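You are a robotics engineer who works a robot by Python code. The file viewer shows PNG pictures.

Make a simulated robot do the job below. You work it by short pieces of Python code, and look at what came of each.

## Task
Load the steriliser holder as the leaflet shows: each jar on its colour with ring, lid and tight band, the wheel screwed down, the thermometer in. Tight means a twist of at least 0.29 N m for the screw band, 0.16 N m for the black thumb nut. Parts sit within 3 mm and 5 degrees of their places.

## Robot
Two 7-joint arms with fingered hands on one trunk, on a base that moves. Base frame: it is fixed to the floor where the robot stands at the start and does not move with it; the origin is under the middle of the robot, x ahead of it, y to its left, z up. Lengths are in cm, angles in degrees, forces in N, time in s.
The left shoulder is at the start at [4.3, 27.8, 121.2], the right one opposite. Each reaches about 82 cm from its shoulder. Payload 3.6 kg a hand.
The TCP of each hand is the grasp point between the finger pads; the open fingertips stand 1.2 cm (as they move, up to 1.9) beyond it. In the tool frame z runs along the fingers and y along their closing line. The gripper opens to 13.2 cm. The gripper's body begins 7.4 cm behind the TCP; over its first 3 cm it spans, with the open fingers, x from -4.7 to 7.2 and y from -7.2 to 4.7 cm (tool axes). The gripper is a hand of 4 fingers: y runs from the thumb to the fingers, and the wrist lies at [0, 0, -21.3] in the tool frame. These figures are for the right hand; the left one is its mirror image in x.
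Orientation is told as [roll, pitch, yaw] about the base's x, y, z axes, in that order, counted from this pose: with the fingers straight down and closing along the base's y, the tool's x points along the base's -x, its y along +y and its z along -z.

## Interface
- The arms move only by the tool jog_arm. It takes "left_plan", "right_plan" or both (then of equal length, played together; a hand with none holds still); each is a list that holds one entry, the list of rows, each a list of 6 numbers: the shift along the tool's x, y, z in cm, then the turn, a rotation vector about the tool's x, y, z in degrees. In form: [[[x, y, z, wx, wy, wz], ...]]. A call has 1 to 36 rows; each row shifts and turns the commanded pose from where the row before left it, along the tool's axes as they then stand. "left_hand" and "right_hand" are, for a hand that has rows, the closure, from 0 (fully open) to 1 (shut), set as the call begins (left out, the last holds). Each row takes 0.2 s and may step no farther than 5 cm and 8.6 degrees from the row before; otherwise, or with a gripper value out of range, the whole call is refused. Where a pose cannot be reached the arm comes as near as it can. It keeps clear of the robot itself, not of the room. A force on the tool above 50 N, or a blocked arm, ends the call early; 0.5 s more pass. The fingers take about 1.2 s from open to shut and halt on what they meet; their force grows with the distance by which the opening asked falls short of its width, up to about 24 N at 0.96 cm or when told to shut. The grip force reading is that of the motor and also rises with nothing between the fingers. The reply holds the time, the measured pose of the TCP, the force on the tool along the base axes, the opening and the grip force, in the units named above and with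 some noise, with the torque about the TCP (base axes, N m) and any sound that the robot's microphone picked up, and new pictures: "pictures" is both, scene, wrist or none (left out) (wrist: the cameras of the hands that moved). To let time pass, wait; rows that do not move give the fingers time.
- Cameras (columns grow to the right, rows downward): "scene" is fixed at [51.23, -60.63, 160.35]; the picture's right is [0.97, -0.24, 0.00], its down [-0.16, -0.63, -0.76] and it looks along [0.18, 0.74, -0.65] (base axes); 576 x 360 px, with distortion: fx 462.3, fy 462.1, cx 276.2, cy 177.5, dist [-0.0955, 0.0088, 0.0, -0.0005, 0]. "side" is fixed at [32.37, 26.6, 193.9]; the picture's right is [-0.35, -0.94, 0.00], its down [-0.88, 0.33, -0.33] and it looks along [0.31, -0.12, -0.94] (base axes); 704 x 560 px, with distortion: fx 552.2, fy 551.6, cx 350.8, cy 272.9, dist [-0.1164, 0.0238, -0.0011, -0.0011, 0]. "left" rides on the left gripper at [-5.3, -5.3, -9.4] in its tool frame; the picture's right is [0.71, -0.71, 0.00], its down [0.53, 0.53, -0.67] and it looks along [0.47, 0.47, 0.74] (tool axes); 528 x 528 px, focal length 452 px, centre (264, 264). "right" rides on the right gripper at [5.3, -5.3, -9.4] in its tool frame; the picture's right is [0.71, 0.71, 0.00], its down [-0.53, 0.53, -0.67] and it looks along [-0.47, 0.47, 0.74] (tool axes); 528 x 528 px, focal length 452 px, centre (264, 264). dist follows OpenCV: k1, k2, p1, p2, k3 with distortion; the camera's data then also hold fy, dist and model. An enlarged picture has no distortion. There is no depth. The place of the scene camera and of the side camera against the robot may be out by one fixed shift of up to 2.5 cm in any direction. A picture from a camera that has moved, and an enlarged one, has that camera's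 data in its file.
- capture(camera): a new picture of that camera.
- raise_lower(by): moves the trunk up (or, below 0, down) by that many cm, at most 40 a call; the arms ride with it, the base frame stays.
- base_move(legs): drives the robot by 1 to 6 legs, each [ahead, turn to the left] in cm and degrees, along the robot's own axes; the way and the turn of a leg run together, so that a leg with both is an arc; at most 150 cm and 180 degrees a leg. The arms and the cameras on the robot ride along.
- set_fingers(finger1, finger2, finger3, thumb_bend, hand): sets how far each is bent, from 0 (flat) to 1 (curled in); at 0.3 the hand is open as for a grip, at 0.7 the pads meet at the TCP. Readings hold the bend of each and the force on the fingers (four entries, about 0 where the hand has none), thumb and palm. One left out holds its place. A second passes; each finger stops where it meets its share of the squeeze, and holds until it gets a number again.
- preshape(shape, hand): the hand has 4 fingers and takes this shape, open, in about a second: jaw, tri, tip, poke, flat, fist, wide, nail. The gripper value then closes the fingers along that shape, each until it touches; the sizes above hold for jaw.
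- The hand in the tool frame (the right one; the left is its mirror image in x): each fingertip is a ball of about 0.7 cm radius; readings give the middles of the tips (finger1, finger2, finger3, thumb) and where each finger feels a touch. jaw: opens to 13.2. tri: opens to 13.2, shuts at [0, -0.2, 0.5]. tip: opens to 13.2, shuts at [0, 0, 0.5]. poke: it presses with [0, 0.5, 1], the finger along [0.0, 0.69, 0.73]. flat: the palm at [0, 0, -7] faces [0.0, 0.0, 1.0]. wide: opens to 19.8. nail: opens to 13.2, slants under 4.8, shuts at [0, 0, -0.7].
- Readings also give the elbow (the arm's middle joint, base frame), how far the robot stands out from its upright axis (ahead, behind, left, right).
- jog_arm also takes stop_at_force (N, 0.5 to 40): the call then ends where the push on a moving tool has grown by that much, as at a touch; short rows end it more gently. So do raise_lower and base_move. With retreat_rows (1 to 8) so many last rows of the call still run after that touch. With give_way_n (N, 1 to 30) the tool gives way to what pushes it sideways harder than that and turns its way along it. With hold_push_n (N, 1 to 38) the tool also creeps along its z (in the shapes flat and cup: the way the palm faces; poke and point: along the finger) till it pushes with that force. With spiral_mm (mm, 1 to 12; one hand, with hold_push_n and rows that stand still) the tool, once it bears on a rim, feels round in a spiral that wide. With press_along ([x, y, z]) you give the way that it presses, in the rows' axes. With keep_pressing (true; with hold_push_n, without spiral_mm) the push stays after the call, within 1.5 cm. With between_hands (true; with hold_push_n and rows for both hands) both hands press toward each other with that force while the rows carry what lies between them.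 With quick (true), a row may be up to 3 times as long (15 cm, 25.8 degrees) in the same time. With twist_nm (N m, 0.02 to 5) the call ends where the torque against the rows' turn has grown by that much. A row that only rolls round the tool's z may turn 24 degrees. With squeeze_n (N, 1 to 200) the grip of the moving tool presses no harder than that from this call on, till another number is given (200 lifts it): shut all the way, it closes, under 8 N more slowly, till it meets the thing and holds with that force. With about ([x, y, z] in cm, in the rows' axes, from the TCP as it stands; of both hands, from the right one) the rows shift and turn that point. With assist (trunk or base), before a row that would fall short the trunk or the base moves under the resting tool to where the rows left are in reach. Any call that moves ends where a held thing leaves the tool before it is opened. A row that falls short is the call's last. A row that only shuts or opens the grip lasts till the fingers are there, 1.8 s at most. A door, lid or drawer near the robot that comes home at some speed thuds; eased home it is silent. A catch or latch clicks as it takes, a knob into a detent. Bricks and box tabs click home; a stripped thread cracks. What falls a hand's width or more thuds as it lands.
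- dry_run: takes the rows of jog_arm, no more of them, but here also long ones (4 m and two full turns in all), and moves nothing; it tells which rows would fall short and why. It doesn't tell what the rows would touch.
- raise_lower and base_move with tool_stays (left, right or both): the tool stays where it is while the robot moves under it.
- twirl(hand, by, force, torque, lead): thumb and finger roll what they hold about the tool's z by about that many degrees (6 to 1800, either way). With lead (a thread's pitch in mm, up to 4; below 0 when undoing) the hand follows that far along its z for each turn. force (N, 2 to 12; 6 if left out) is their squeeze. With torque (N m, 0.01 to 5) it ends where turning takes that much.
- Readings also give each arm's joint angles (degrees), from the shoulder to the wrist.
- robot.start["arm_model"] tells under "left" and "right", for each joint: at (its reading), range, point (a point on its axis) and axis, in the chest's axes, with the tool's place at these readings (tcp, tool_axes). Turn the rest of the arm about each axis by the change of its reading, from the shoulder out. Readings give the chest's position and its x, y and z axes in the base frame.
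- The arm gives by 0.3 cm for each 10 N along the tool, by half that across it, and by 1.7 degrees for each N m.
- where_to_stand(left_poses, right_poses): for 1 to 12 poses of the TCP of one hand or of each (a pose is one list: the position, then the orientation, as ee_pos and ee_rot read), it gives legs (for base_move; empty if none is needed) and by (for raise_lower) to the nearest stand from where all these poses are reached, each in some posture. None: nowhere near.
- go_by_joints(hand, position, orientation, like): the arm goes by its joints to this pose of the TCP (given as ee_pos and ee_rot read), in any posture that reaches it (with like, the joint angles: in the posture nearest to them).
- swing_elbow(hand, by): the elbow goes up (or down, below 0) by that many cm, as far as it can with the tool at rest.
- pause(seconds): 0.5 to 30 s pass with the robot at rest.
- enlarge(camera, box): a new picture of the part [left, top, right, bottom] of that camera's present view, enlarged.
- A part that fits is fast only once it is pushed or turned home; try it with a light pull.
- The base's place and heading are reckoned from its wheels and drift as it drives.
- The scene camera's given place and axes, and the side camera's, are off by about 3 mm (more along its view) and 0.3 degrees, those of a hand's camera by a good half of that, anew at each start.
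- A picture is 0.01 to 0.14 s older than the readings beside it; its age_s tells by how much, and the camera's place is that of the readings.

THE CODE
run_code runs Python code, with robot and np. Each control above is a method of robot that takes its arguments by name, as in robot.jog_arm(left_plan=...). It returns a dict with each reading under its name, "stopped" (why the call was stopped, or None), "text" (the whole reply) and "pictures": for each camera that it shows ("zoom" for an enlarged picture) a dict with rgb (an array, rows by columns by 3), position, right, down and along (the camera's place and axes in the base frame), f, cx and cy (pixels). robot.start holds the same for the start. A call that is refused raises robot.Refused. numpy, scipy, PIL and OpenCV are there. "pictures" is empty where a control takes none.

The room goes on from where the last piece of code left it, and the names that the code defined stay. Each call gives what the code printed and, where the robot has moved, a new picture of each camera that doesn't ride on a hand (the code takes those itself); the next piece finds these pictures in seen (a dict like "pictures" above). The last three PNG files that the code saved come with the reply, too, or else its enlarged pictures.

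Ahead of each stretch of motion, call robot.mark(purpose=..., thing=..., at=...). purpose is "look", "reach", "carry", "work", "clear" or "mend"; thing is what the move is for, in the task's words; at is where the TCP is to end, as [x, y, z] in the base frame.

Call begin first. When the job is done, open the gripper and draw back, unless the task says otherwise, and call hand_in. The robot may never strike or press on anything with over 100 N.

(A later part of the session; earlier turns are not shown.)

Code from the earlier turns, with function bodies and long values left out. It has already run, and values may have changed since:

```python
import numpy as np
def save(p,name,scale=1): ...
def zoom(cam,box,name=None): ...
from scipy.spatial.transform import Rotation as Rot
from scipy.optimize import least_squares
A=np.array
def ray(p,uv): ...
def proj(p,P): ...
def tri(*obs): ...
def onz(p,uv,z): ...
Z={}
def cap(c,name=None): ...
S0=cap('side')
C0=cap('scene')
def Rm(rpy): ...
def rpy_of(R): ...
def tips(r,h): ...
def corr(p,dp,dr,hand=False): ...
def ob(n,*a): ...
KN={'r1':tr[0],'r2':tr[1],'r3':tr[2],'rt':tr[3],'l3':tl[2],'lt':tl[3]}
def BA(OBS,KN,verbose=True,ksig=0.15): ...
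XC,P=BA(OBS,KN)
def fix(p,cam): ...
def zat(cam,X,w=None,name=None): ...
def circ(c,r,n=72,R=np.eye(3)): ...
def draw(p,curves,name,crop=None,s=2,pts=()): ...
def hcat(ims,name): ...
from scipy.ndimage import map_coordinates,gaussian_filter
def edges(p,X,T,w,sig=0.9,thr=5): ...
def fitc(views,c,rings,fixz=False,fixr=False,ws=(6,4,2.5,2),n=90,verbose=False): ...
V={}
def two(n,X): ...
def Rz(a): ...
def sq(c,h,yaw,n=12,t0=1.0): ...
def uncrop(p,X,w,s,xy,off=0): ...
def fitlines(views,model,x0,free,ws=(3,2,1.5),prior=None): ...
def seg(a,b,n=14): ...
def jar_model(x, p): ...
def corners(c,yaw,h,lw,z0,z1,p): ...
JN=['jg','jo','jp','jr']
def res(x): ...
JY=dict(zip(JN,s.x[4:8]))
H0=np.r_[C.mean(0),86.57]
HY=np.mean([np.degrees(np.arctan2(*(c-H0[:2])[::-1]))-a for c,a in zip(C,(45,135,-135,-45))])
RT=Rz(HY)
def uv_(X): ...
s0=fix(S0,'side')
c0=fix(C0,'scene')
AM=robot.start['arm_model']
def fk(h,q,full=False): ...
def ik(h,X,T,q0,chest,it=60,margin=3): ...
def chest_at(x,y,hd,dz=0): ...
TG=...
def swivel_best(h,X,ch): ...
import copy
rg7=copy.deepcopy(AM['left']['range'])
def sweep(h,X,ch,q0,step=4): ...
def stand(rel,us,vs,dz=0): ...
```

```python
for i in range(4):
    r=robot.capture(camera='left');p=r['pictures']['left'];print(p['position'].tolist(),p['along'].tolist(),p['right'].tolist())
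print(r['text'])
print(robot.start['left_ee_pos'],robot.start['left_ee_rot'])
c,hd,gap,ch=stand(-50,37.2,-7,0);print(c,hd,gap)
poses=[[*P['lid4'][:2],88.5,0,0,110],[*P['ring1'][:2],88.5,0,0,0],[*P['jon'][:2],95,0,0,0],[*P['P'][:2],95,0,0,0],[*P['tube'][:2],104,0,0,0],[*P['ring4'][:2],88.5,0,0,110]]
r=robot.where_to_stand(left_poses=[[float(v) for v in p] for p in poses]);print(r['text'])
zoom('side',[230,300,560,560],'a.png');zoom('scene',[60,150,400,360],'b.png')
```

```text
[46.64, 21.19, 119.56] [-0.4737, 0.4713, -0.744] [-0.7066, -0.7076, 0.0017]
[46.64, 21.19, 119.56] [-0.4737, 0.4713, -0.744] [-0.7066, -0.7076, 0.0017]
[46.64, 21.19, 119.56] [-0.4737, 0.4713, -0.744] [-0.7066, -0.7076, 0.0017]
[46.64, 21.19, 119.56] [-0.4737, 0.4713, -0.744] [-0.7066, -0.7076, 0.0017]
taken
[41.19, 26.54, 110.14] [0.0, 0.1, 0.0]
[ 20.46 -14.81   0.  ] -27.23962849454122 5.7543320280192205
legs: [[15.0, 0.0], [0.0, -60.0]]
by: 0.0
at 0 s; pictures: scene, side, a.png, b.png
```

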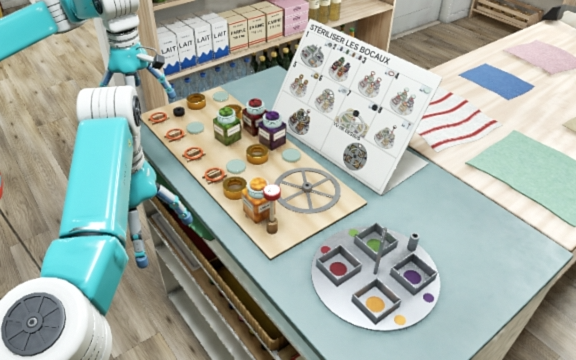

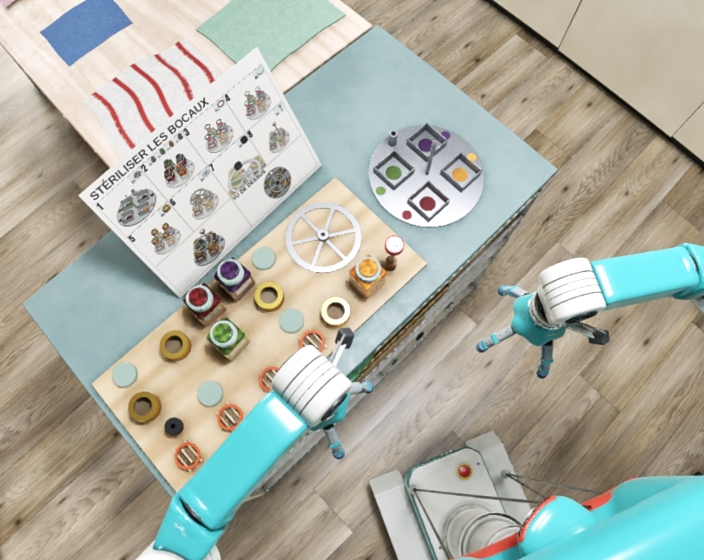

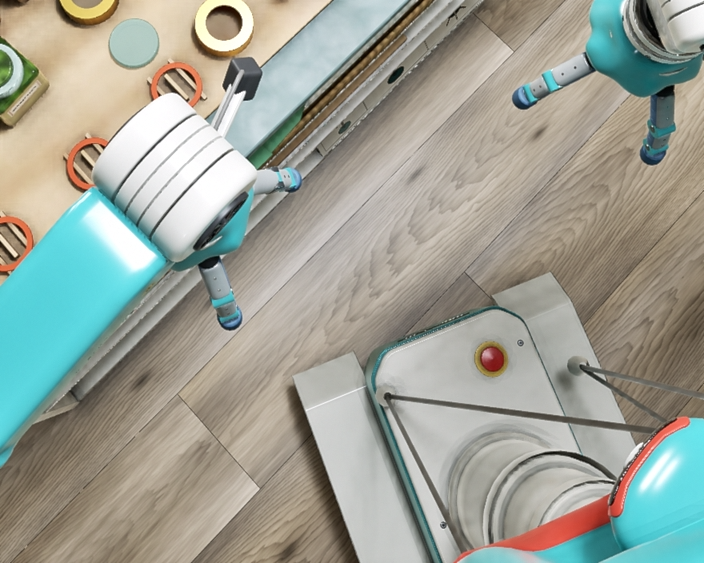

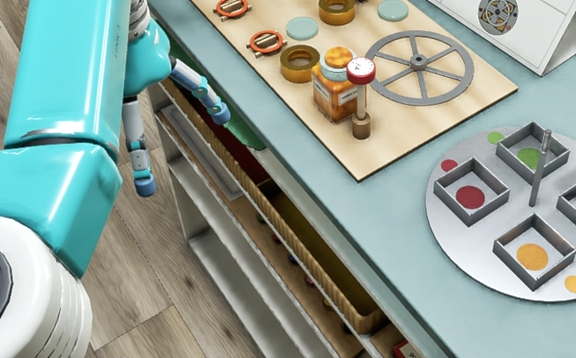

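```python
def rows_from(p0,R0,poses):
    out=[];p=A(p0,float);R=R0
    for q,Rq in poses:
        out.append([float(v) for v in np.r_[R.T@(q-p),np.degrees(Rot.from_matrix(R.T@Rq).as_rotvec())]]);p=A(q,float);R=Rq
    return out
def vdry(c,hd,seq):
    poses=[(Rz(-hd)@(np.r_[X[:2],z]-c),Rm([0,0,y-hd])) for X,z,y in seq]
    rows=rows_from(robot.start['left_ee_pos'],Rm(robot.start['left_ee_rot']),poses)
    r=robot.dry_run(left_plan=[rows]);return r
def Wp(u,v): return RT@[u,v,0]
for rel,us,vs in [(-50,37.2,-7),(-60,38.5,-7)]:
    c,hd,gap,ch=stand(rel,us,vs,0);print('STAND',rel,c,hd,gap)
    M=Wp(72,-15);M2=Wp(70,12)
    T={'jars':[(M,108,HY),(P['jpn'],102,HY),(P['jpn'],95,HY),(P['jpn'],109,HY),(P['P'],109,HY),(P['P'],95,HY),(P['P'],103,HY),(P['jon'],103,HY),(P['jon'],95,HY),(P['jon'],109,HY),(P['O'],109,HY),(P['O'],95,HY)],
    'ring1':[(P['R'],103,HY),(M,103,HY),(P['ring1'],95,HY),(P['ring1'],88.7,HY),(P['ring1'],95,HY),(M,103,HY),(P['P'],103,HY),(P['P'],96,HY),(P['P'],103,HY),(M,103,HY),(P['ring2'],95,HY+90),(P['ring2'],88.7,HY+90)],
    'ring4':[(P['R'],103,HY),(M,103,HY+20),(M2,100,HY+60),(P['ring4'],95,HY+90),(P['ring4'],88.7,HY+90),(P['ring4'],95,HY+90),(M2,100,HY+60),(M,103,HY+20),(P['P'],103,HY),(P['P'],96,HY)],
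    'lid4':[(P['R'],103,HY),(M,103,HY+20),(M2,100,HY+60),(P['lid4'],95,HY+90),(P['lid4'],88.5,HY+90),(P['lid4'],95,HY+90),(M2,100,HY+60),(M,103,HY+20),(P['P'],103,HY),(P['P'],96,HY)],
    'thermo':[(P['rod'],105,HY),(P['thermo'],105,HY),(P['thermo'],99,HY),(P['thermo'],114,HY),(P['tube'],114,HY),(P['tube'],98,HY)]}
    for k,s in T.items(): print(k,vdry(c,hd,s)['text'])
```

```text
STAND -50 [ 20.46 -14.81   0.  ] -27.23962849454122 5.7543320280192205
jars every row is in reach
left fingertips at the last pose, as now bent (base frame): [[59.2, 29.5, 94.7], [48.9, 28.6, 94.7], [49.8, 18.3, 94.7], [60.1, 19.2, 94.7]]
ring1 every row is in reach
left fingertips at the last pose, as now bent (base frame): [[-0.2, 62.4, 88.3], [0.7, 52.1, 88.3], [10.9, 53.0, 88.3], [10.0, 63.3, 88.3]]
ring4 left hand would fall short: row 9, 10 (row 9: joint 1, 2 at its end (1 is at the shoulder); short by 15.9 cm and 10.0 degrees; another posture of the arm reaches the last pose; with assist the robot looks for a place from which the rows are in reach)
left fingertips at the last pose, as now bent (base frame): [[65.8, 37.5, 95.7], [55.5, 36.6, 95.7], [56.4, 26.3, 95.7], [66.7, 27.2, 95.7]]
lid4 every row is in reach
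left fingertips at the last pose, as now bent (base frame): [[65.8, 37.5, 95.7], [55.5, 36.6, 95.7], [56.4, 26.3, 95.7], [66.7, 27.2, 95.7]]
thermo every row is in reach
left fingertips at the last pose, as now bent (base frame): [[65.4, 45.1, 97.7], [55.2, 44.2, 97.7], [56.1, 33.9, 97.7], [66.3, 34.8, 97.7]]
STAND -60 [ 17.96 -11.09   0.  ] -37.23962849454122 7.939934640057526
jars every row is in reach
left fingertips at the last pose, as now bent (base frame): [[57.4, 37.9, 94.7], [47.4, 35.2, 94.7], [50.1, 25.2, 94.7], [60.0, 27.9, 94.7]]
ring1 left hand would fall short: row 3, 5, 11 (row 3: joint 2, 4 at its end (1 is at the shoulder); short by 1.1 cm and 0.0 degrees; another posture of the arm reaches the last pose; with assist the robot looks for a place from which the rows are in reach)
left fingertips at the last pose, as now bent (base frame): [[-6.8, 60.0, 88.3], [-4.2, 50.0, 88.3], [5.8, 52.7, 88.3], [3.1, 62.7, 88.3]]
ring4 left hand would fall short: row 3, 4, 5, 6, 7, 8 (row 3: joint 2 at its end (1 is at the shoulder); short by 8.4 cm and 13.0 degrees; another posture of the arm reaches the last pose; with assist the robot looks for a place from which the rows are in reach)
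left fingertips at the last pose, as now bent (base frame): [[62.5, 46.9, 95.7], [52.6, 44.2, 95.7], [55.2, 34.2, 95.7], [65.2, 36.9, 95.7]]
lid4 left hand would fall short: row 3, 4, 7, 8 (row 3: joint 2 at its end (1 is at the shoulder); short by 8.4 cm and 13.0 degrees; another posture of the arm reaches the last pose; with assist the robot looks for a place from which the rows are in reach)
left fingertips at the last pose, as now bent (base frame): [[62.5, 46.9, 95.7], [52.6, 44.2, 95.7], [55.3, 34.2, 95.7], [65.2, 36.9, 95.7]]
thermo every row is in reach
left fingertips at the last pose, as now bent (base frame): [[60.9, 54.3, 97.7], [50.9, 51.6, 97.7], [53.6, 41.7, 97.7], [63.5, 44.3, 97.7]]
at 0 s; pictures: scene, side
```

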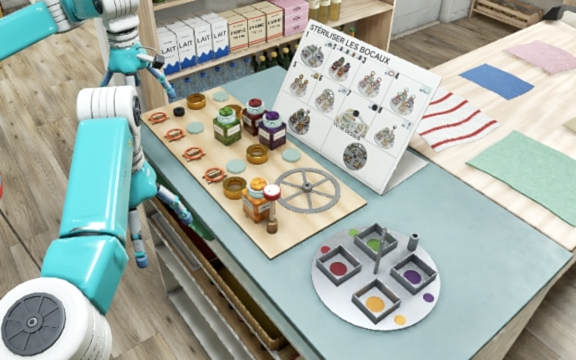

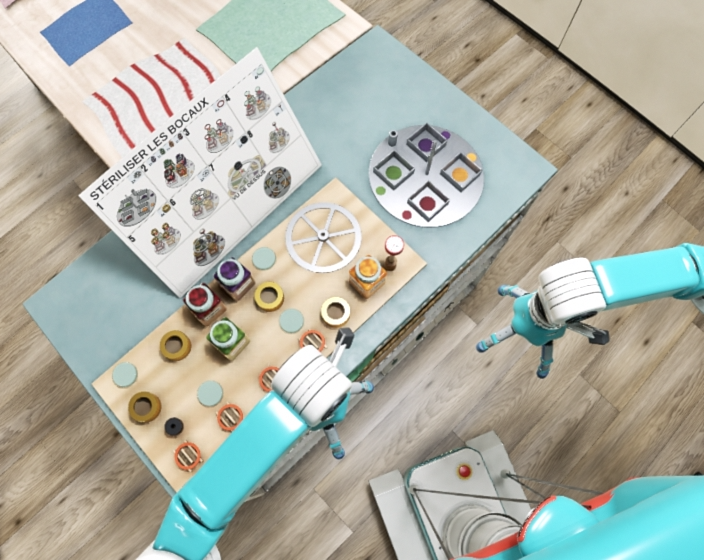

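```python
print('counter foot',uv_(onz(s0,(263,490),0)),uv_(onz(s0,(263,490),8)),uv_(onz(s0,(400,351),0)))
def arcpts(S,a,b,za,zb,ya,yb,n=4,rmin=36):
    va=A(a[:2])-S[:2];vb=A(b[:2])-S[:2];out=[]
    for t in np.linspace(0,1,n+1)[1:]:
        v=va*(1-t)+vb*t;r=np.linalg.norm(v);ra,rb=np.linalg.norm(va),np.linalg.norm(vb)
        rr=max(r,min(rmin+6,ra*(1-t)+rb*t))
        out.append((S[:2]+v/r*rr,za*(1-t)+zb*t,ya*(1-t)+yb*t))
    return out
YP={'ring1':0,'ring2':90,'ring3':90,'ring4':90,'lid1':0,'lid2':0,'lid3':90,'lid4':90,'band1':90,'band2':90,'band3':135,'band4':135,'nut':135}
for rel,us,vs,dz in [(-44,37.2,-7,0),(-44,37.2,-7,4),(-40,36.5,-6,0),(-48,37.2,-6,4)]:
    c,hd,gap,ch=stand(rel,us,vs,dz);S=Wp(us,vs);print('STAND',rel,dz,c,hd,gap)
    for n,y in YP.items():
        s=[(P['P'],103,HY)]+arcpts(S,P['P'],P[n],103,97,HY,HY+y)+[(P[n],88.6,HY+y),(P[n],97,HY+y)]+arcpts(S,P[n],P['P'],97,103,HY+y,HY)+[(P['P'],96,HY)]
        t=vdry(c,hd,[(X,z-dz,yy) for X,z,yy in s])['text'].split('\n')[0]
        if not t.startswith('every'): print('  ',n,t[:150])
```

```text
counter foot [52.82 38.4   0.  ] [52.26 37.27  8.  ] [ 55.   -27.93   0.  ]
STAND -44 0 [ 22.93 -16.42   0.  ] -21.23962849454122 3.7913554964226037
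STAND -44 4 [ 22.93 -16.42   0.  ] -21.23962849454122 3.7913554964226037
STAND -40 0 [ 23.63 -16.69   0.  ] -17.23962849454122 3.249654358775821
STAND -48 4 [ 20.88 -14.45   0.  ] -25.23962849454122 5.087664023401828
   ring4 left hand would fall short: row 11, 12 (row 11: joint 1, 2 at its end (1 is at the shoulder); short by 20.3 cm and 22.0 degrees; another posture of th
at 0 s; pictures: scene, side
```

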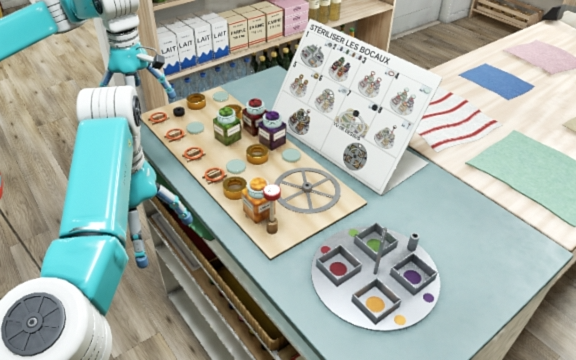

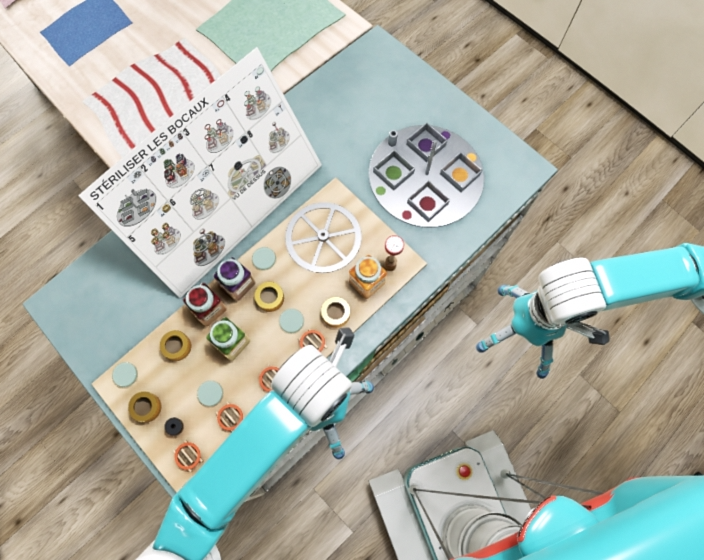

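```python
c,hd,gap,ch=stand(-43,37.0,-6.5,0);print(c,hd,gap)
def drive(legs,x=-0.04,y=-0.05,h=0.1):
    tr=[]
    for a,t in legs:
        for k in range(50):
            h+=t/100;x+=a/50*np.cos(np.radians(h));y+=a/50*np.sin(np.radians(h));h+=t/100;tr.append((x,y,h))
    return A(tr)
s=least_squares(lambda v:drive([(6,v[0]),(v[1],hd-0.1-v[0])])[-1][:2]-c[:2],[-50,22])
legs=[[6.0,round(float(s.x[0]),1)],[round(float(s.x[1]),1),round(float(hd-0.1-s.x[0]),1)]];tr=drive(legs)
print(legs,'max u of base corner',max(uv_(A([x,y,0])+Rz(h)@[25,22,0])[0] for x,y,h in tr))
LAST={}
def show(r,h='left',extra=()):
    global LAST;LAST=r
    print('t',r['clock'],'stop:',r['stopped'],'|',r[h+'_ee_pos'],r[h+'_ee_rot'],'F',r[h+'_contact_force'],'T',r[h+'_wrist_torque'],'open',r[h+'_opening'],'grip',r[h+'_finger_force'],r[h+'_finger forces'])
    print('   q',r[h+'_joint angles'],'elbow',r[h+'_elbow'],'chest z',r['chest position'][2])
    for k in r:
        if 'sound' in k or 'touch' in k or 'mean' in k or k in extra: print('  ',k,r[k])
robot.mark(purpose='reach',thing='the jars and the steriliser holder (stand at the counter)',at=[float(v) for v in (c+Rz(hd)@[41.2,26.5,110.1]).round(1)])
r=robot.base_move(legs=legs);print(r['text']);LAST=r
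```

```text
[ 22.98 -16.28   0.  ] -20.23962849454122 3.6755696848144197
[[6.0, -54.4], [22.8, 34.0]] max u of base corner 48.16788993765473
clock: 4.9
left_ee_pos: [70.84, -5.44, 110.09]
left_ee_rot: [0.0, 0.2, -20.4]
left_contact_force: [0.9, 0.2, 0.2]
left_wrist_torque: [-0.01, 0.05, 0.02]
left_opening: 13.19
left_finger_force: 0.1
left_shape: jaw
left_bend: [0.3, 0.3, 0.3, 0.3]
left_finger forces: [0.1, 0.0, 0.0, 0.1, 0.0, 0.1]
left_fingertips: [[-7.27, 0.05, 0.45], [0.05, 7.3, 0.55], [7.28, 0.04, 0.44], [-0.02, -7.24, 0.53]]
left_joint angles: [72.8, 64.7, -46.1, 112.3, -81.5, 107.3, -26.1]
left_elbow: [65.46, 21.53, 122.56]
right_ee_pos: [58.71, -37.75, 106.78]
right_ee_rot: [0.0, 0.1, -20.4]
right_contact_force: [1.0, 0.1, 0.1]
right_wrist_torque: [0.01, -0.03, 0.04]
right_opening: 13.2
right_finger_force: 0.0
right_shape: jaw
right_bend: [0.3, 0.3, 0.3, 0.3]
right_finger forces: [0.1, 0.0, 0.0, 0.0, 0.1, 0.0]
right_fingertips: [[7.23, -0.02, 0.57], [0.02, 7.26, 0.49], [-7.16, 0.01, 0.49], [0.0, -7.33, 0.45]]
right_joint angles: [82.8, 35.1, -56.8, 102.5, 91.1, -104.5, -6.9]
right_elbow: [43.11, -61.31, 121.21]
trunk travel left (down, up): [-47.5, 20.1]
robot x, y, heading: [23.01, -15.9, -20.5]
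stands out: [49.3, 25.7, 57.0, 41.5]
chest position: [23.32, -16.1, 119.82]
chest axes: [[0.9368, -0.3495, -0.0164], [0.3495, 0.9369, -0.0002], [0.0155, -0.0055, 0.9999]]
at 5 s; pictures: scene, side
```

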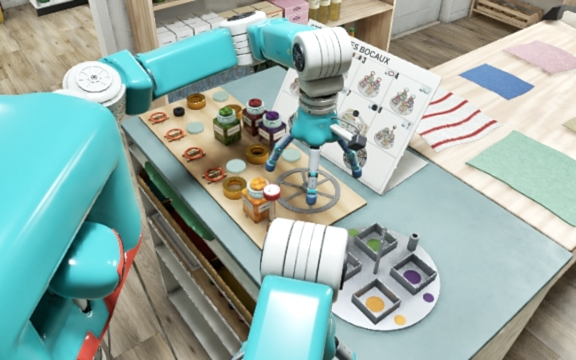

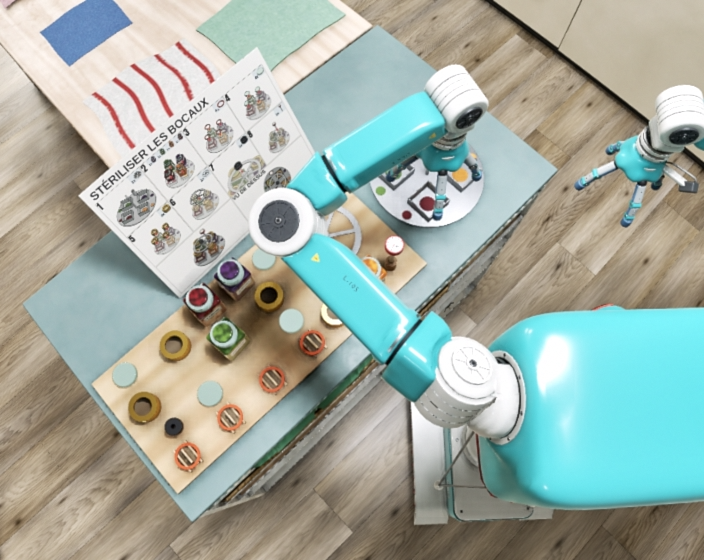

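```python
r1=LAST
R1=fix(cap('right'),'right');L1=fix(cap('left'),'left')
mod=[circ(P[k],1.78,24) for k in 'GROP']+[circ(P[k],1.09,16) for k in 'gr']+[circ(P['rod'],.4,12),circ(P['tube'],.9,16)]
hcat([draw(R1,mod,None,None,1.7),draw(L1,mod+[circ(P['thermo'],1.75),circ(P['jon'],2.4),circ(P['band1'],2.8)],None,None,1.7)],'a.png')
tl=tips(r1,'left');tr=tips(r1,'right')
a=zat('side',tl.mean(0));b=zat('scene',tl.mean(0),w=130);c_=zat('side',tr.mean(0))
hcat([draw(a,[],None,None,1.3,pts=tl),draw(b,[],None,None,1.5,pts=tl)],'b.png');draw(c_,[],'c.png',None,1.3,pts=tr)
```

```text
at 5 s; pictures: a.png, b.png, c.png
```

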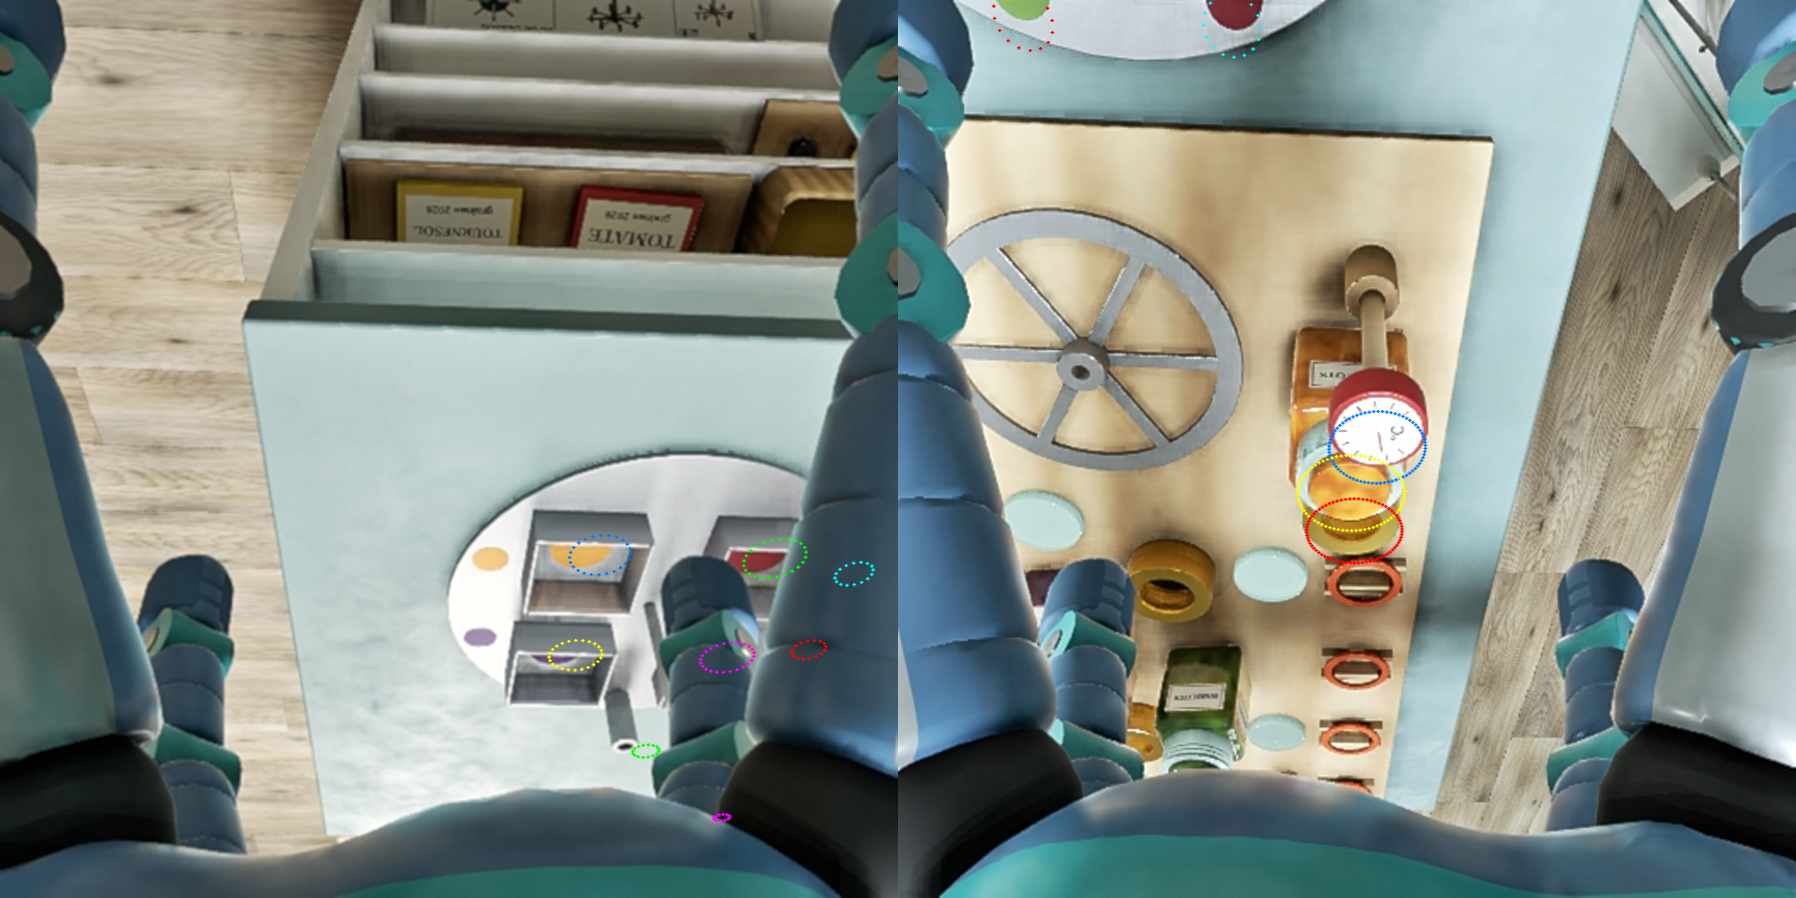

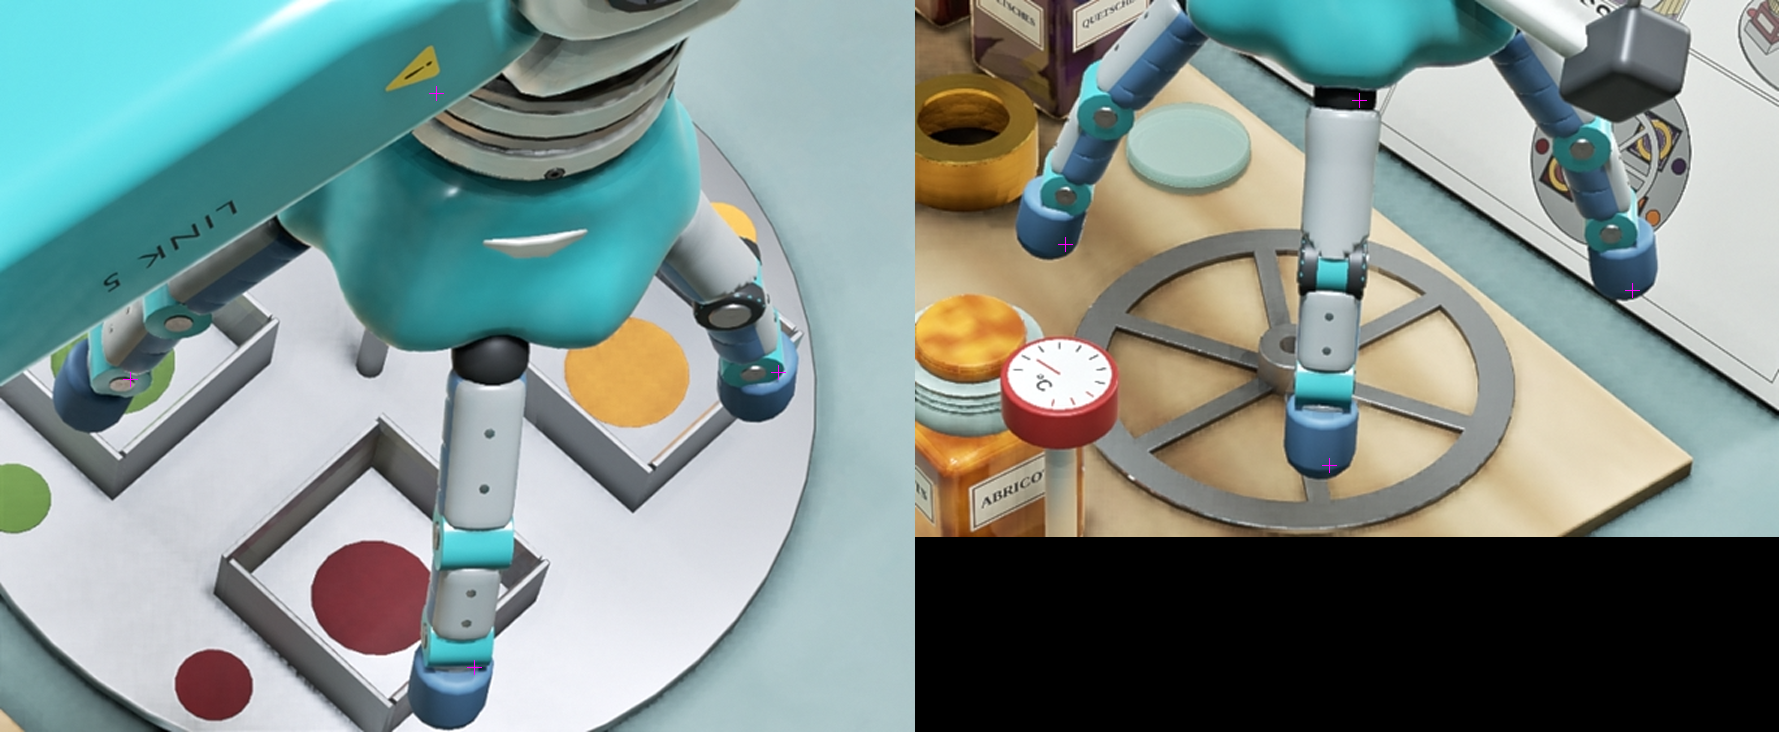

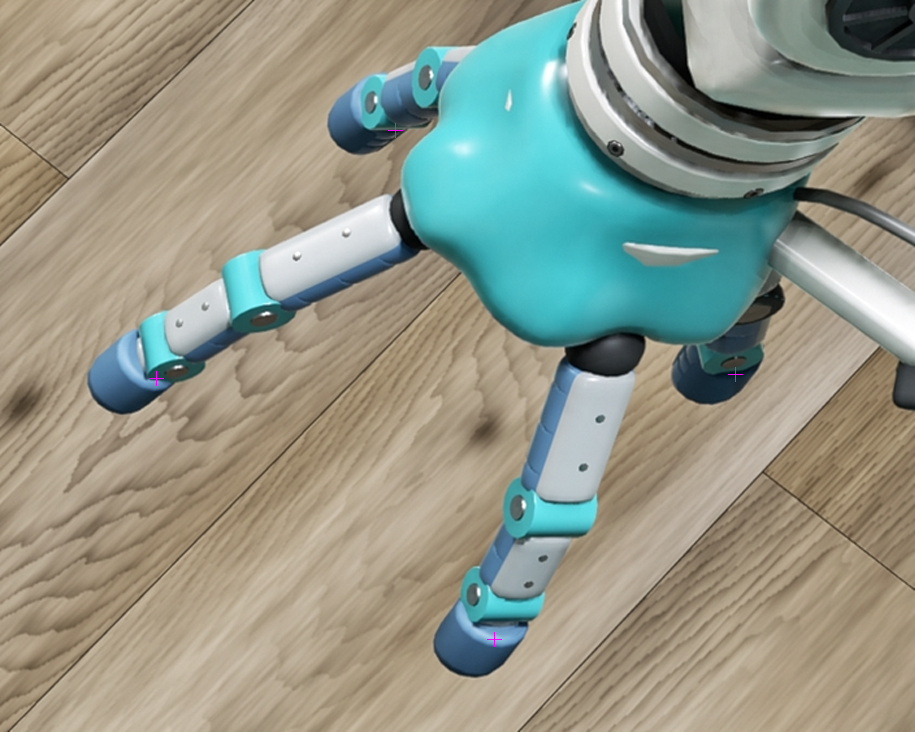

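```python
TYP={'band':[(0,1.77),(0,2.8)],'ring':[(0,1.89,'near'),(0,2.43,'far')],'lid':[(0,2.45,'far'),(-0.6,2.45,'near')],'nut':[(0,1.64,'far'),(0,.45)],
 'j':[(0,2.39),(0,1.82,'near'),(0.75,1.71,'far')],'spot':[(0,1.09)],'SPOT':[(0,1.78)],'tube':[(0,.56),(0,.9)],'hub':[(0,.46),(0,1.14,'far')],'rim':[(0,6.67,'near'),(0,7.93,'far')],'thermo':[(0,1.55),(0,1.75,'far')]}
def typ(n):
    if n in 'grop': return TYP['spot']
    if n in 'GROP': return TYP['SPOT']
    for k in ('band','ring','lid','nut','tube','hub','rim','thermo','j'):
        if n.startswith(k): return TYP[k]
P['rim']=A([76.29,14.77,87.12])
CAL={'sh':np.r_[XC[:3],0.],'side':XC[3:9].copy(),'scene':XC[9:15].copy(),'right':np.zeros(6),'left':np.zeros(6)}
PIV=A([70.,10,0])
def fix(p,cam,cal=None,e=None):
    cal=cal or CAL;c=cal[cam];p=p.get('raw',p)
    if cam in('left','right'):
        if e is not None: c=c+e
        q=corr(p,c[:3],c[3:],True)
    else:
        q=corr(p,c[:3],c[3:]);R=Rz(cal['sh'][3])
        q['position']=R@(q['position']+cal['sh'][:3]-PIV)+PIV
        for k in('right','down','along'): q[k]=R@q[k]
    q['raw']=p;q['cam']=cam
    return q
O2=[]   # (name, raw picture, cam, group, uv, sigma)
def observe(n,p,grp=None,ws=(5,3,2),minin=25,X=None,add=True):
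    X=P[n] if X is None else X
    try: c,r,q=fitc([p],X,typ(n),fixz=True,fixr=True,ws=ws)
    except Exception as e: return None
    if q[0]>=minin and add: O2.append((n,p['raw'],p['cam'],grp,proj(p,c)[0],0.6))
    return c,q
for n in V:
    m=n+'n' if n in JN else n
    if n in('H','T'): continue
    for p in V[n]: observe(m,p,ws=(3,2))
for p in V['hub']: observe('rim',p)
for n in 'grpGROP':
    for p in V['H']: observe(n,p,ws=(3,2))
for p in V['T']: observe('tube',p,ws=(3,2))
O2.append(('o',Z['hs'],'side',None,A([543,201.]),1));O2.append(('o',Z['hc'],'scene',None,A([352,309.]),1))
def BA2(O,verbose=True):
    names=sorted({o[0] for o in O});grps=sorted({o[3] for o in O if o[3] is not None});n0=28+6*len(grps)
    def unpack(x): return {'sh':x[:4],'side':x[4:10],'scene':x[10:16],'right':x[16:22],'left':x[22:28]}
    pics={}
    for i,o in enumerate(O): pics.setdefault(id(o[1]),[]).append(i)
    ni=A([names.index(o[0]) for o in O]);UV=A([o[4] for o in O]);SG=A([o[5] for o in O])[:,None]
    def res(x):
        cal=unpack(x);Pp=x[n0:].reshape(-1,3);out=np.zeros((len(O),2))
        for idx in pics.values():
            o=O[idx[0]];e=None if o[3] is None else x[28+6*grps.index(o[3]):][:6]
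            out[idx]=proj(fix(o[1],o[2],cal,e),Pp[ni[idx]])-UV[idx]
        pr=np.r_[x[:4]/3,x[4:16]/0.3,x[16:28]/0.17,x[28:n0]/np.tile([.04]*3+[.06]*3,len(grps))]
        return np.r_[(out/SG).ravel(),pr]
    x0=np.r_[CAL['sh'],CAL['side'],CAL['scene'],CAL['right'],CAL['left'],np.zeros(6*len(grps)),np.ravel([P[n] for n in names])]
    s=least_squares(res,x0,loss='soft_l1',f_scale=2.,max_nfev=12);x=s.x
    for k,v in unpack(x).items(): CAL[k]=v.copy()
    mv={n:X-P[n] for n,X in zip(names,x[n0:].reshape(-1,3))}
    for n in names: P[n]=P[n]+mv[n]
    r=s.fun[:2*len(O)].reshape(-1,2)
    if verbose:
        print({k:v.round(2).tolist() for k,v in CAL.items()});print('rms',r.std().round(2),'out',[(o[0],o[2],o[3],e.round(1).tolist()) for o,e in zip(O,r) if abs(e).max()>3])
        print('moved R',mv.get('R'),'lid4',mv.get('lid4'),'groups',{g:x[28+6*i:34+6*i].round(2).tolist() for i,g in enumerate(grps)} if len(grps)<7 else '')
tmp=[(n,L1['raw'],'left','L1',(A(uv)-[898,0]+.5)/1.7-.5,1.5) for n,uv in [('hub',(1080,372)),('thermo',(1378,430)),('band2',(1171,592)),('lid1',(1271,577)),('ring1',(1365,583)),('ring2',(1357,670)),('lid2',(1043,523))]]
tmp+=[(n,R1['raw'],'right','R1',(A(uv)+.5)/1.7-.5,1.5) for n,uv in [('o',(490,559)),('p',(480,637)),('tube',(625,746))]]
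BA2(O2+tmp)
for n in ['hub','thermo','band2','lid1','ring1','ring2','ring3','lid2','lid3']:
    print(n,observe(n,zat('left',P[n],w=130),'L1',ws=(7,4,2.5))[0]-P[n],end=' ')
observe('rim',fix(L1,'left'),'L1',ws=(2,1.5))
for n in ['o','p','tube']: print(n,observe(n,zat('right',P[n],w=130),'R1',ws=(7,4,2.5))[0]-P[n],end=' ')
print();BA2(O2)
for n in ['hub','R','P','lid4','ring1','jpn']: print(n,P[n])
```

```text
{'sh': [-0.64, -2.27, -0.18, -0.43], 'side': [0.18, 0.11, -0.18, 0.16, -0.02, -0.02], 'scene': [-0.19, -0.13, 0.18, -0.05, -0.02, 0.38], 'right': [0.06, -0.03, 0.0, 0.03, 0.06, -0.03], 'left': [-0.02, -0.03, -0.05, -0.03, -0.05, -0.01]}
rms 0.2 out []
moved R [ 0.11 -0.88 -0.19] lid4 [ 0.7  -0.62 -0.06] groups {'L1': [-0.0, -0.0, -0.0, -0.0, -0.01, -0.0], 'R1': [0.0, -0.0, 0.0, 0.0, 0.01, -0.0]}
hub [-0.01  0.05  0.  ] thermo [ 0.06 -0.    0.  ] band2 [0.   0.17 0.  ] lid1 [-0.03  0.17  0.  ] ring1 [-0.08  0.23  0.  ] ring2 [-0.09  0.33  0.  ] ring3 [-0.1  -0.22  0.  ] lid2 [-0.01  0.08  0.  ] lid3 [-0.    0.34  0.  ] o [-0.    0.05  0.  ] p [0.09 0.04 0.  ] tube [0.22 0.11 0.  ] 
{'sh': [-0.49, -2.39, -0.18, -0.57], 'side': [0.2, 0.08, -0.07, 0.26, 0.05, -0.01], 'scene': [-0.21, -0.1, 0.07, 0.05, 0.03, 0.39], 'right': [0.04, -0.04, 0.06, 0.11, 0.07, -0.11], 'left': [0.01, 0.03, -0.08, 0.07, -0.15, 0.02]}
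rms 1.15 out [('ring3', 'scene', None, [0.6, 5.6]), ('ring3', 'left', 'L1', [-11.0, 3.4])]
moved R [ 0.    0.04 -0.04] lid4 [0.17 0.1  0.08] groups {'L1': [0.0, 0.0, -0.0, 0.01, -0.02, 0.0], 'R1': [0.0, -0.0, 0.0, 0.01, 0.01, -0.01]}
hub [76.66 13.97 88.2 ]
R [75.99 -9.76 86.32]
P [ 89.55 -15.48  86.3 ]
lid4 [63.44 60.6  87.47]
ring1 [56.16 23.84 87.86]
jpn [73.19 33.84 95.17]
at 5 s; pictures: 182_zoom.png, 184_zoom.png, 186_zoom.png
```

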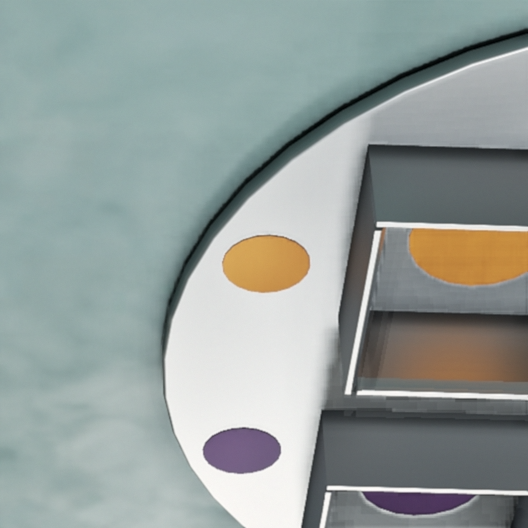

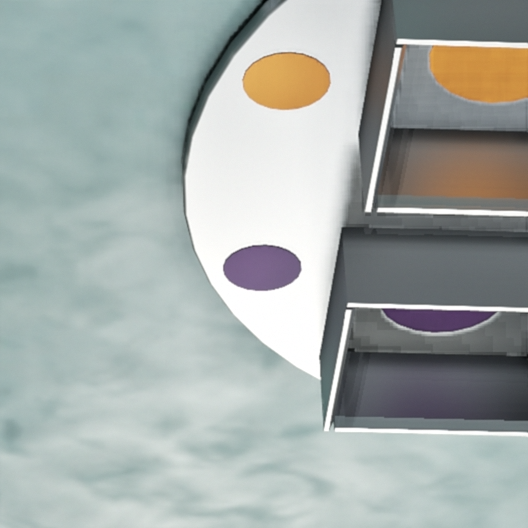

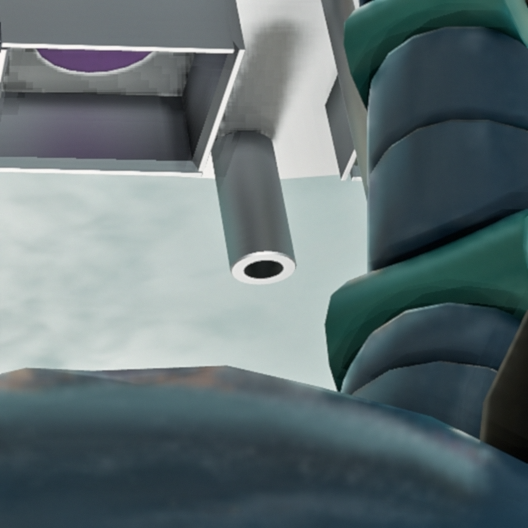

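```python
O2=[o for o in O2 if not(o[0]=='ring3' and o[2]=='left')]
LEVEL=[['band1','band2','band3','band4'],['lid1','lid2','lid3','lid4'],['ring1','ring2','ring3','ring4'],['jon','jgn','jpn','jrn'],list('gropGROP')]
def BA2(O,verbose=True):
    names=sorted({o[0] for o in O});grps=sorted({o[3] for o in O if o[3] is not None});n0=28+6*len(grps)
    def unpack(x): return {'sh':x[:4],'side':x[4:10],'scene':x[10:16],'right':x[16:22],'left':x[22:28]}
    pics={}
    for i,o in enumerate(O): pics.setdefault(id(o[1]),[]).append(i)
    ni=A([names.index(o[0]) for o in O]);UV=A([o[4] for o in O]);SG=A([o[5] for o in O])[:,None]
    lv=[[names.index(n) for n in L if n in names] for L in LEVEL]
    def res(x):
        cal=unpack(x);Pp=x[n0:].reshape(-1,3);out=np.zeros((len(O),2))
        for idx in pics.values():
            o=O[idx[0]];e=None if o[3] is None else x[28+6*grps.index(o[3]):][:6]
            out[idx]=proj(fix(o[1],o[2],cal,e),Pp[ni[idx]])-UV[idx]
        pr=np.r_[x[:4]/3,x[4:16]/0.3,x[16:28]/0.17,x[28:n0]/np.tile([.04]*3+[.06]*3,len(grps))]
        return np.r_[(out/SG).ravel(),pr,np.concatenate([(Pp[i,2]-Pp[i,2].mean())/0.03 for i in lv if i])]
    x0=np.r_[CAL['sh'],CAL['side'],CAL['scene'],CAL['right'],CAL['left'],np.zeros(6*len(grps)),np.ravel([P[n] for n in names])]
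    s=least_squares(res,x0,loss='soft_l1',f_scale=2.,max_nfev=10);x=s.x
    for k,v in unpack(x).items(): CAL[k]=v.copy()
    mv={n:X-P[n] for n,X in zip(names,x[n0:].reshape(-1,3))}
    for n in names: P[n]=P[n]+mv[n]
    r=s.fun[:2*len(O)].reshape(-1,2)
    global H0,HY,RT
    C=A([P[k] for k in 'GROP']);H0=C.mean(0)
    HY=np.mean([np.degrees(np.arctan2(*(c-H0)[1::-1]))-a for c,a in zip(C,(45,135,-135,-45))]);RT=Rz(HY);P['rod']=H0+[0,0,12.83]
    if verbose:
        print({k:v.round(2).tolist() for k,v in CAL.items()});print('rms',r.std().round(2),'out',[(o[0],o[2],o[3],e.round(1).tolist()) for o,e in zip(O,r) if abs(e).max()>3])
        print('moved R',mv.get('R'),'lid4',mv.get('lid4'),'H0',H0,round(HY,2),'groups',{g:x[28+6*i:34+6*i].round(2).tolist() for i,g in enumerate(grps) if i>len(grps)-5})
JREL={n:JY[n]-HY for n in JY};print(JREL)
BA2(O2)
def cur(h='left',r=None):
    r=r or LAST;return A(r[h+'_ee_pos']),Rm(r[h+'_ee_rot'])
def yaw_now(h='left'):
    return LAST[h+'_ee_rot'][2]
def path(wps,h='left',v=4.0,acc=1.0,w=8.0,rad=5.,vend=0.,start=None,nmin=0):
    """wps: list of (x,y,z,yaw[,corner radius]); yaw is unwrapped against the present one"""
    p0,R0=start or cur(h);e0=rpy_of(R0);y0=e0[2]
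    y1=wps[0][3];y0+=360*round((y1-y0)/360) if abs(y1-y0)>180 else 0
    W=[np.r_[p0,y0]]+[A(x[:4],float) for x in wps];rr=[0]+[x[4] if len(x)>4 else rad for x in wps]
    k=v/w;m=A([1,1,1,k]);pts=[W[0]]
    for i in range(1,len(W)-1):
        la=np.linalg.norm((W[i]-W[i-1])*m);lb=np.linalg.norm((W[i+1]-W[i])*m)
        a=W[i]+(W[i-1]-W[i])*min(rr[i]/max(la,1e-6),0.5 if i>1 else 0.9);b=W[i]+(W[i+1]-W[i])*min(rr[i]/max(lb,1e-6),0.5 if i<len(W)-2 else 0.9)
        for t in np.linspace(0,1,16): pts.append((1-t)**2*a+2*t*(1-t)*W[i]+t*t*b)
    pts.append(W[-1]);pts=A(pts);d=np.diff(pts,axis=0)
    ds=np.maximum(np.linalg.norm(d[:,:3],axis=1),abs(d[:,3])*k)+1e-9;s=np.r_[0,np.cumsum(ds)];L=s[-1]
    S=np.linspace(0,L,400);Q=np.stack([np.interp(S,s,pts[:,j]) for j in range(4)],1);h_=S[1]
    cv=np.linalg.norm(np.gradient(np.gradient(gaussian_filter(Q[:,:3],(3,0),mode='nearest'),axis=0),axis=0),axis=1)/h_**2;cv[:12]=0;cv[-12:]=0
    vv=np.minimum(v,np.maximum(0.8,np.sqrt(1.5*acc/(cv+1e-6))));vv[0]=0.05;vv[-1]=max(vend,0.05)
    for i in range(1,400): vv[i]=min(vv[i],np.sqrt(vv[i-1]**2+2*acc*h_))
    for i in range(398,-1,-1): vv[i]=min(vv[i],np.sqrt(vv[i+1]**2+2*acc*h_))
    t=np.r_[0,np.cumsum(2*h_/(vv[1:]+vv[:-1]))];n=max(1,nmin,int(np.ceil(t[-1])))
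    ss=np.interp(np.linspace(0,t[-1],n+1)[1:],t,S);out=[]
    for j,x in enumerate(ss):
        q=[np.interp(x,S,Q[:,i]) for i in range(4)];f=max(0,1-(j+1)/min(n,4))
        out.append((A(q[:3]),Rm([TILT[0]*(1-f)+e0[0]*f,TILT[1]*(1-f)+e0[1]*f,0])if False else Rz(q[3])@Rm([e0[0]*f,e0[1]*f,0])))
    return rows_from(p0,R0,out)
def wp(X,z,yaw,r=None): return (X[0],X[1],z,yaw)+(() if r is None else (r,))
def mark(purpose,thing,at): robot.mark(purpose=purpose,thing=thing,at=[round(float(v),1) for v in at[:3]])
def jog(rows,check=True,quiet=False,**k):
    if check:
        t=robot.dry_run(left_plan=[rows])['text'].split('\n')[0]
        if not t.startswith('every'): raise RuntimeError(t)
    global LAST
    r=robot.jog_arm(left_plan=[rows],**k);LAST=r
    if not quiet: show(r)
    return r
yj=HY+JREL['jp']
rl=path([wp(Wp(76,-15),107,5,12),wp(P['jpn'],102,yj,3),wp(P['jpn'],100,yj)],rad=4)
bx,by,bh=LAST['robot x, y, heading'];park=A([bx,by,0])+Rz(bh)@[33,-33,88]
rr=path([wp(park,88,bh)],h='right',nmin=len(rl));print(len(rl),len(rr))
print(robot.dry_run(left_plan=[rl],right_plan=[rr])['text'])
```

```text
{'jg': np.float64(6.796673448200309), 'jo': np.float64(-0.8287156232719006), 'jp': np.float64(5.213539443742636), 'jr': np.float64(-0.04583321949641217)}
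{'sh': [-0.38, -2.22, -0.16, -0.65], 'side': [0.21, 0.09, -0.17, 0.13, 0.1, -0.0], 'scene': [-0.22, -0.11, 0.17, -0.09, 0.08, 0.4], 'right': [0.01, -0.06, 0.06, 0.11, 0.03, -0.13], 'left': [-0.0, 0.05, -0.07, 0.22, -0.14, 0.02]}
rms 0.28 out []
moved R [-0.01 -0.07  0.02] lid4 [ 0.08 -0.08 -0.16] H0 [ 82.75 -12.7   86.34] 22.05 groups {'L1': [-0.0, 0.0, -0.0, 0.02, -0.02, 0.0], 'R1': [0.0, -0.0, 0.0, 0.01, 0.0, -0.01]}
15 15
every row is in reach
left fingertips at the last pose, as now bent (base frame): [[79.7, 37.1, 99.7], [69.8, 40.3, 99.7], [66.7, 30.4, 99.7], [76.5, 27.3, 99.7]]
right fingertips at the last pose, as now bent (base frame): [[35.4, -55.8, 87.7], [44.7, -51.6, 87.7], [48.9, -60.9, 87.7], [39.6, -65.2, 87.7]]
at 5 s; pictures: scene, side
```

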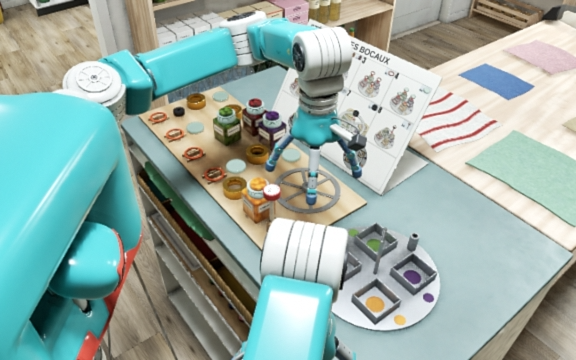

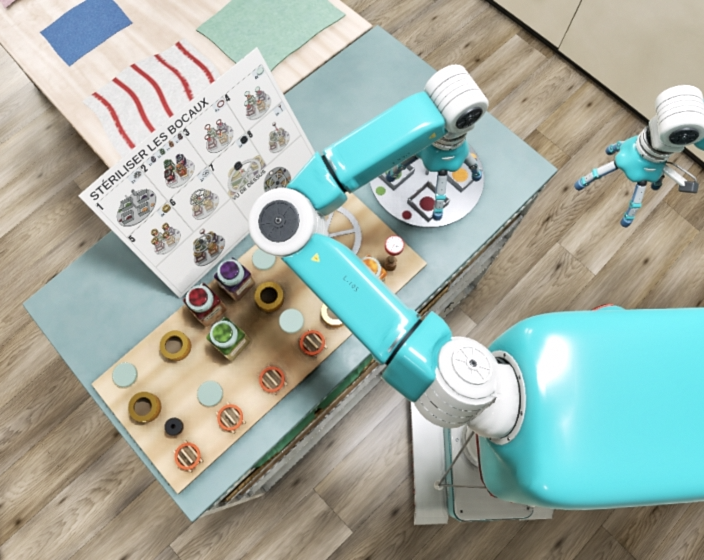

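```python
mark('reach','purple jar',[*P['jpn'][:2],100])
r=robot.jog_arm(left_plan=[rl],right_plan=[rr],left_hand=0.47);show(r);print(r['text']);print(P['jpn'],yj)
L2=fix(cap('left'),'left')
def jarc(X): return [circ(X,2.39),circ(X+[0,0,.75],1.71)]
draw(L2,jarc(P['jpn'])+jarc(P['jrn'])+jarc(P['jgn']),'a.png',None,1.7,pts=tips(r,'left'))
```

```text
t 9.0 stop: None | [73.18, 33.7, 100.1] [-0.1, 0.0, 27.2] F [-0.6, -0.3, 0.6] T [-0.02, -0.03, 0.0] open 6.91 grip 0.1 [0.0, 0.0, 0.1, 0.1, 0.1, 0.1]
   q [40.3, 115.9, -64.0, 96.2, -66.6, 66.7, -51.5] elbow [46.19, 36.36, 131.77] chest z 119.8
clock: 9.0
left_ee_pos: [73.18, 33.7, 100.1]
left_ee_rot: [-0.1, 0.0, 27.2]
left_contact_force: [-0.6, -0.3, 0.6]
left_wrist_torque: [-0.02, -0.03, 0.0]
left_opening: 6.91
left_finger_force: 0.1
left_shape: jaw
left_bend: [0.49, 0.49, 0.49, 0.49]
left_finger forces: [0.0, 0.0, 0.1, 0.1, 0.1, 0.1]
left_fingertips: [[-3.98, 0.02, 0.55], [-0.06, 4.06, 0.52], [4.02, 0.06, 0.51], [-0.05, -4.22, 0.62]]
left_joint angles: [40.3, 115.9, -64.0, 96.2, -66.6, 66.7, -51.5]
left_elbow: [46.19, 36.36, 131.77]
right_ee_pos: [42.18, -58.4, 88.22]
right_ee_rot: [0.0, 0.1, -20.4]
right_contact_force: [0.2, -1.2, -0.2]
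right_wrist_torque: [0.01, 0.05, 0.0]
right_opening: 13.2
right_finger_force: 0.0
right_shape: jaw
right_bend: [0.3, 0.3, 0.3, 0.3]
right_finger forces: [0.0, 0.0, 0.1, 0.0, 0.0, 0.1]
right_fingertips: [[7.23, -0.02, 0.57], [0.02, 7.26, 0.49], [-7.16, 0.01, 0.49], [0.0, -7.33, 0.45]]
right_joint angles: [46.5, 78.2, -64.0, 128.7, 73.7, -76.4, -28.2]
right_elbow: [19.36, -74.69, 117.21]
left joints allow a turn about the tool's z of: [120.0, -220.0]
right joints allow a turn about the tool's z of: [210.0, -140.0]
trunk travel left (down, up): [-47.5, 20.1]
robot x, y, heading: [23.0, -15.89, -20.5]
stands out: [40.9, 26.0, 69.7, 62.9]
chest position: [23.28, -15.93, 119.8]
chest axes: [[0.9366, -0.35, -0.0155], [0.3501, 0.9367, 0.0], [0.0145, -0.0055, 0.9999]]
[73.24 33.77 95.07] 27.267622214957722
at 9 s; pictures: scene, side, a.png
```

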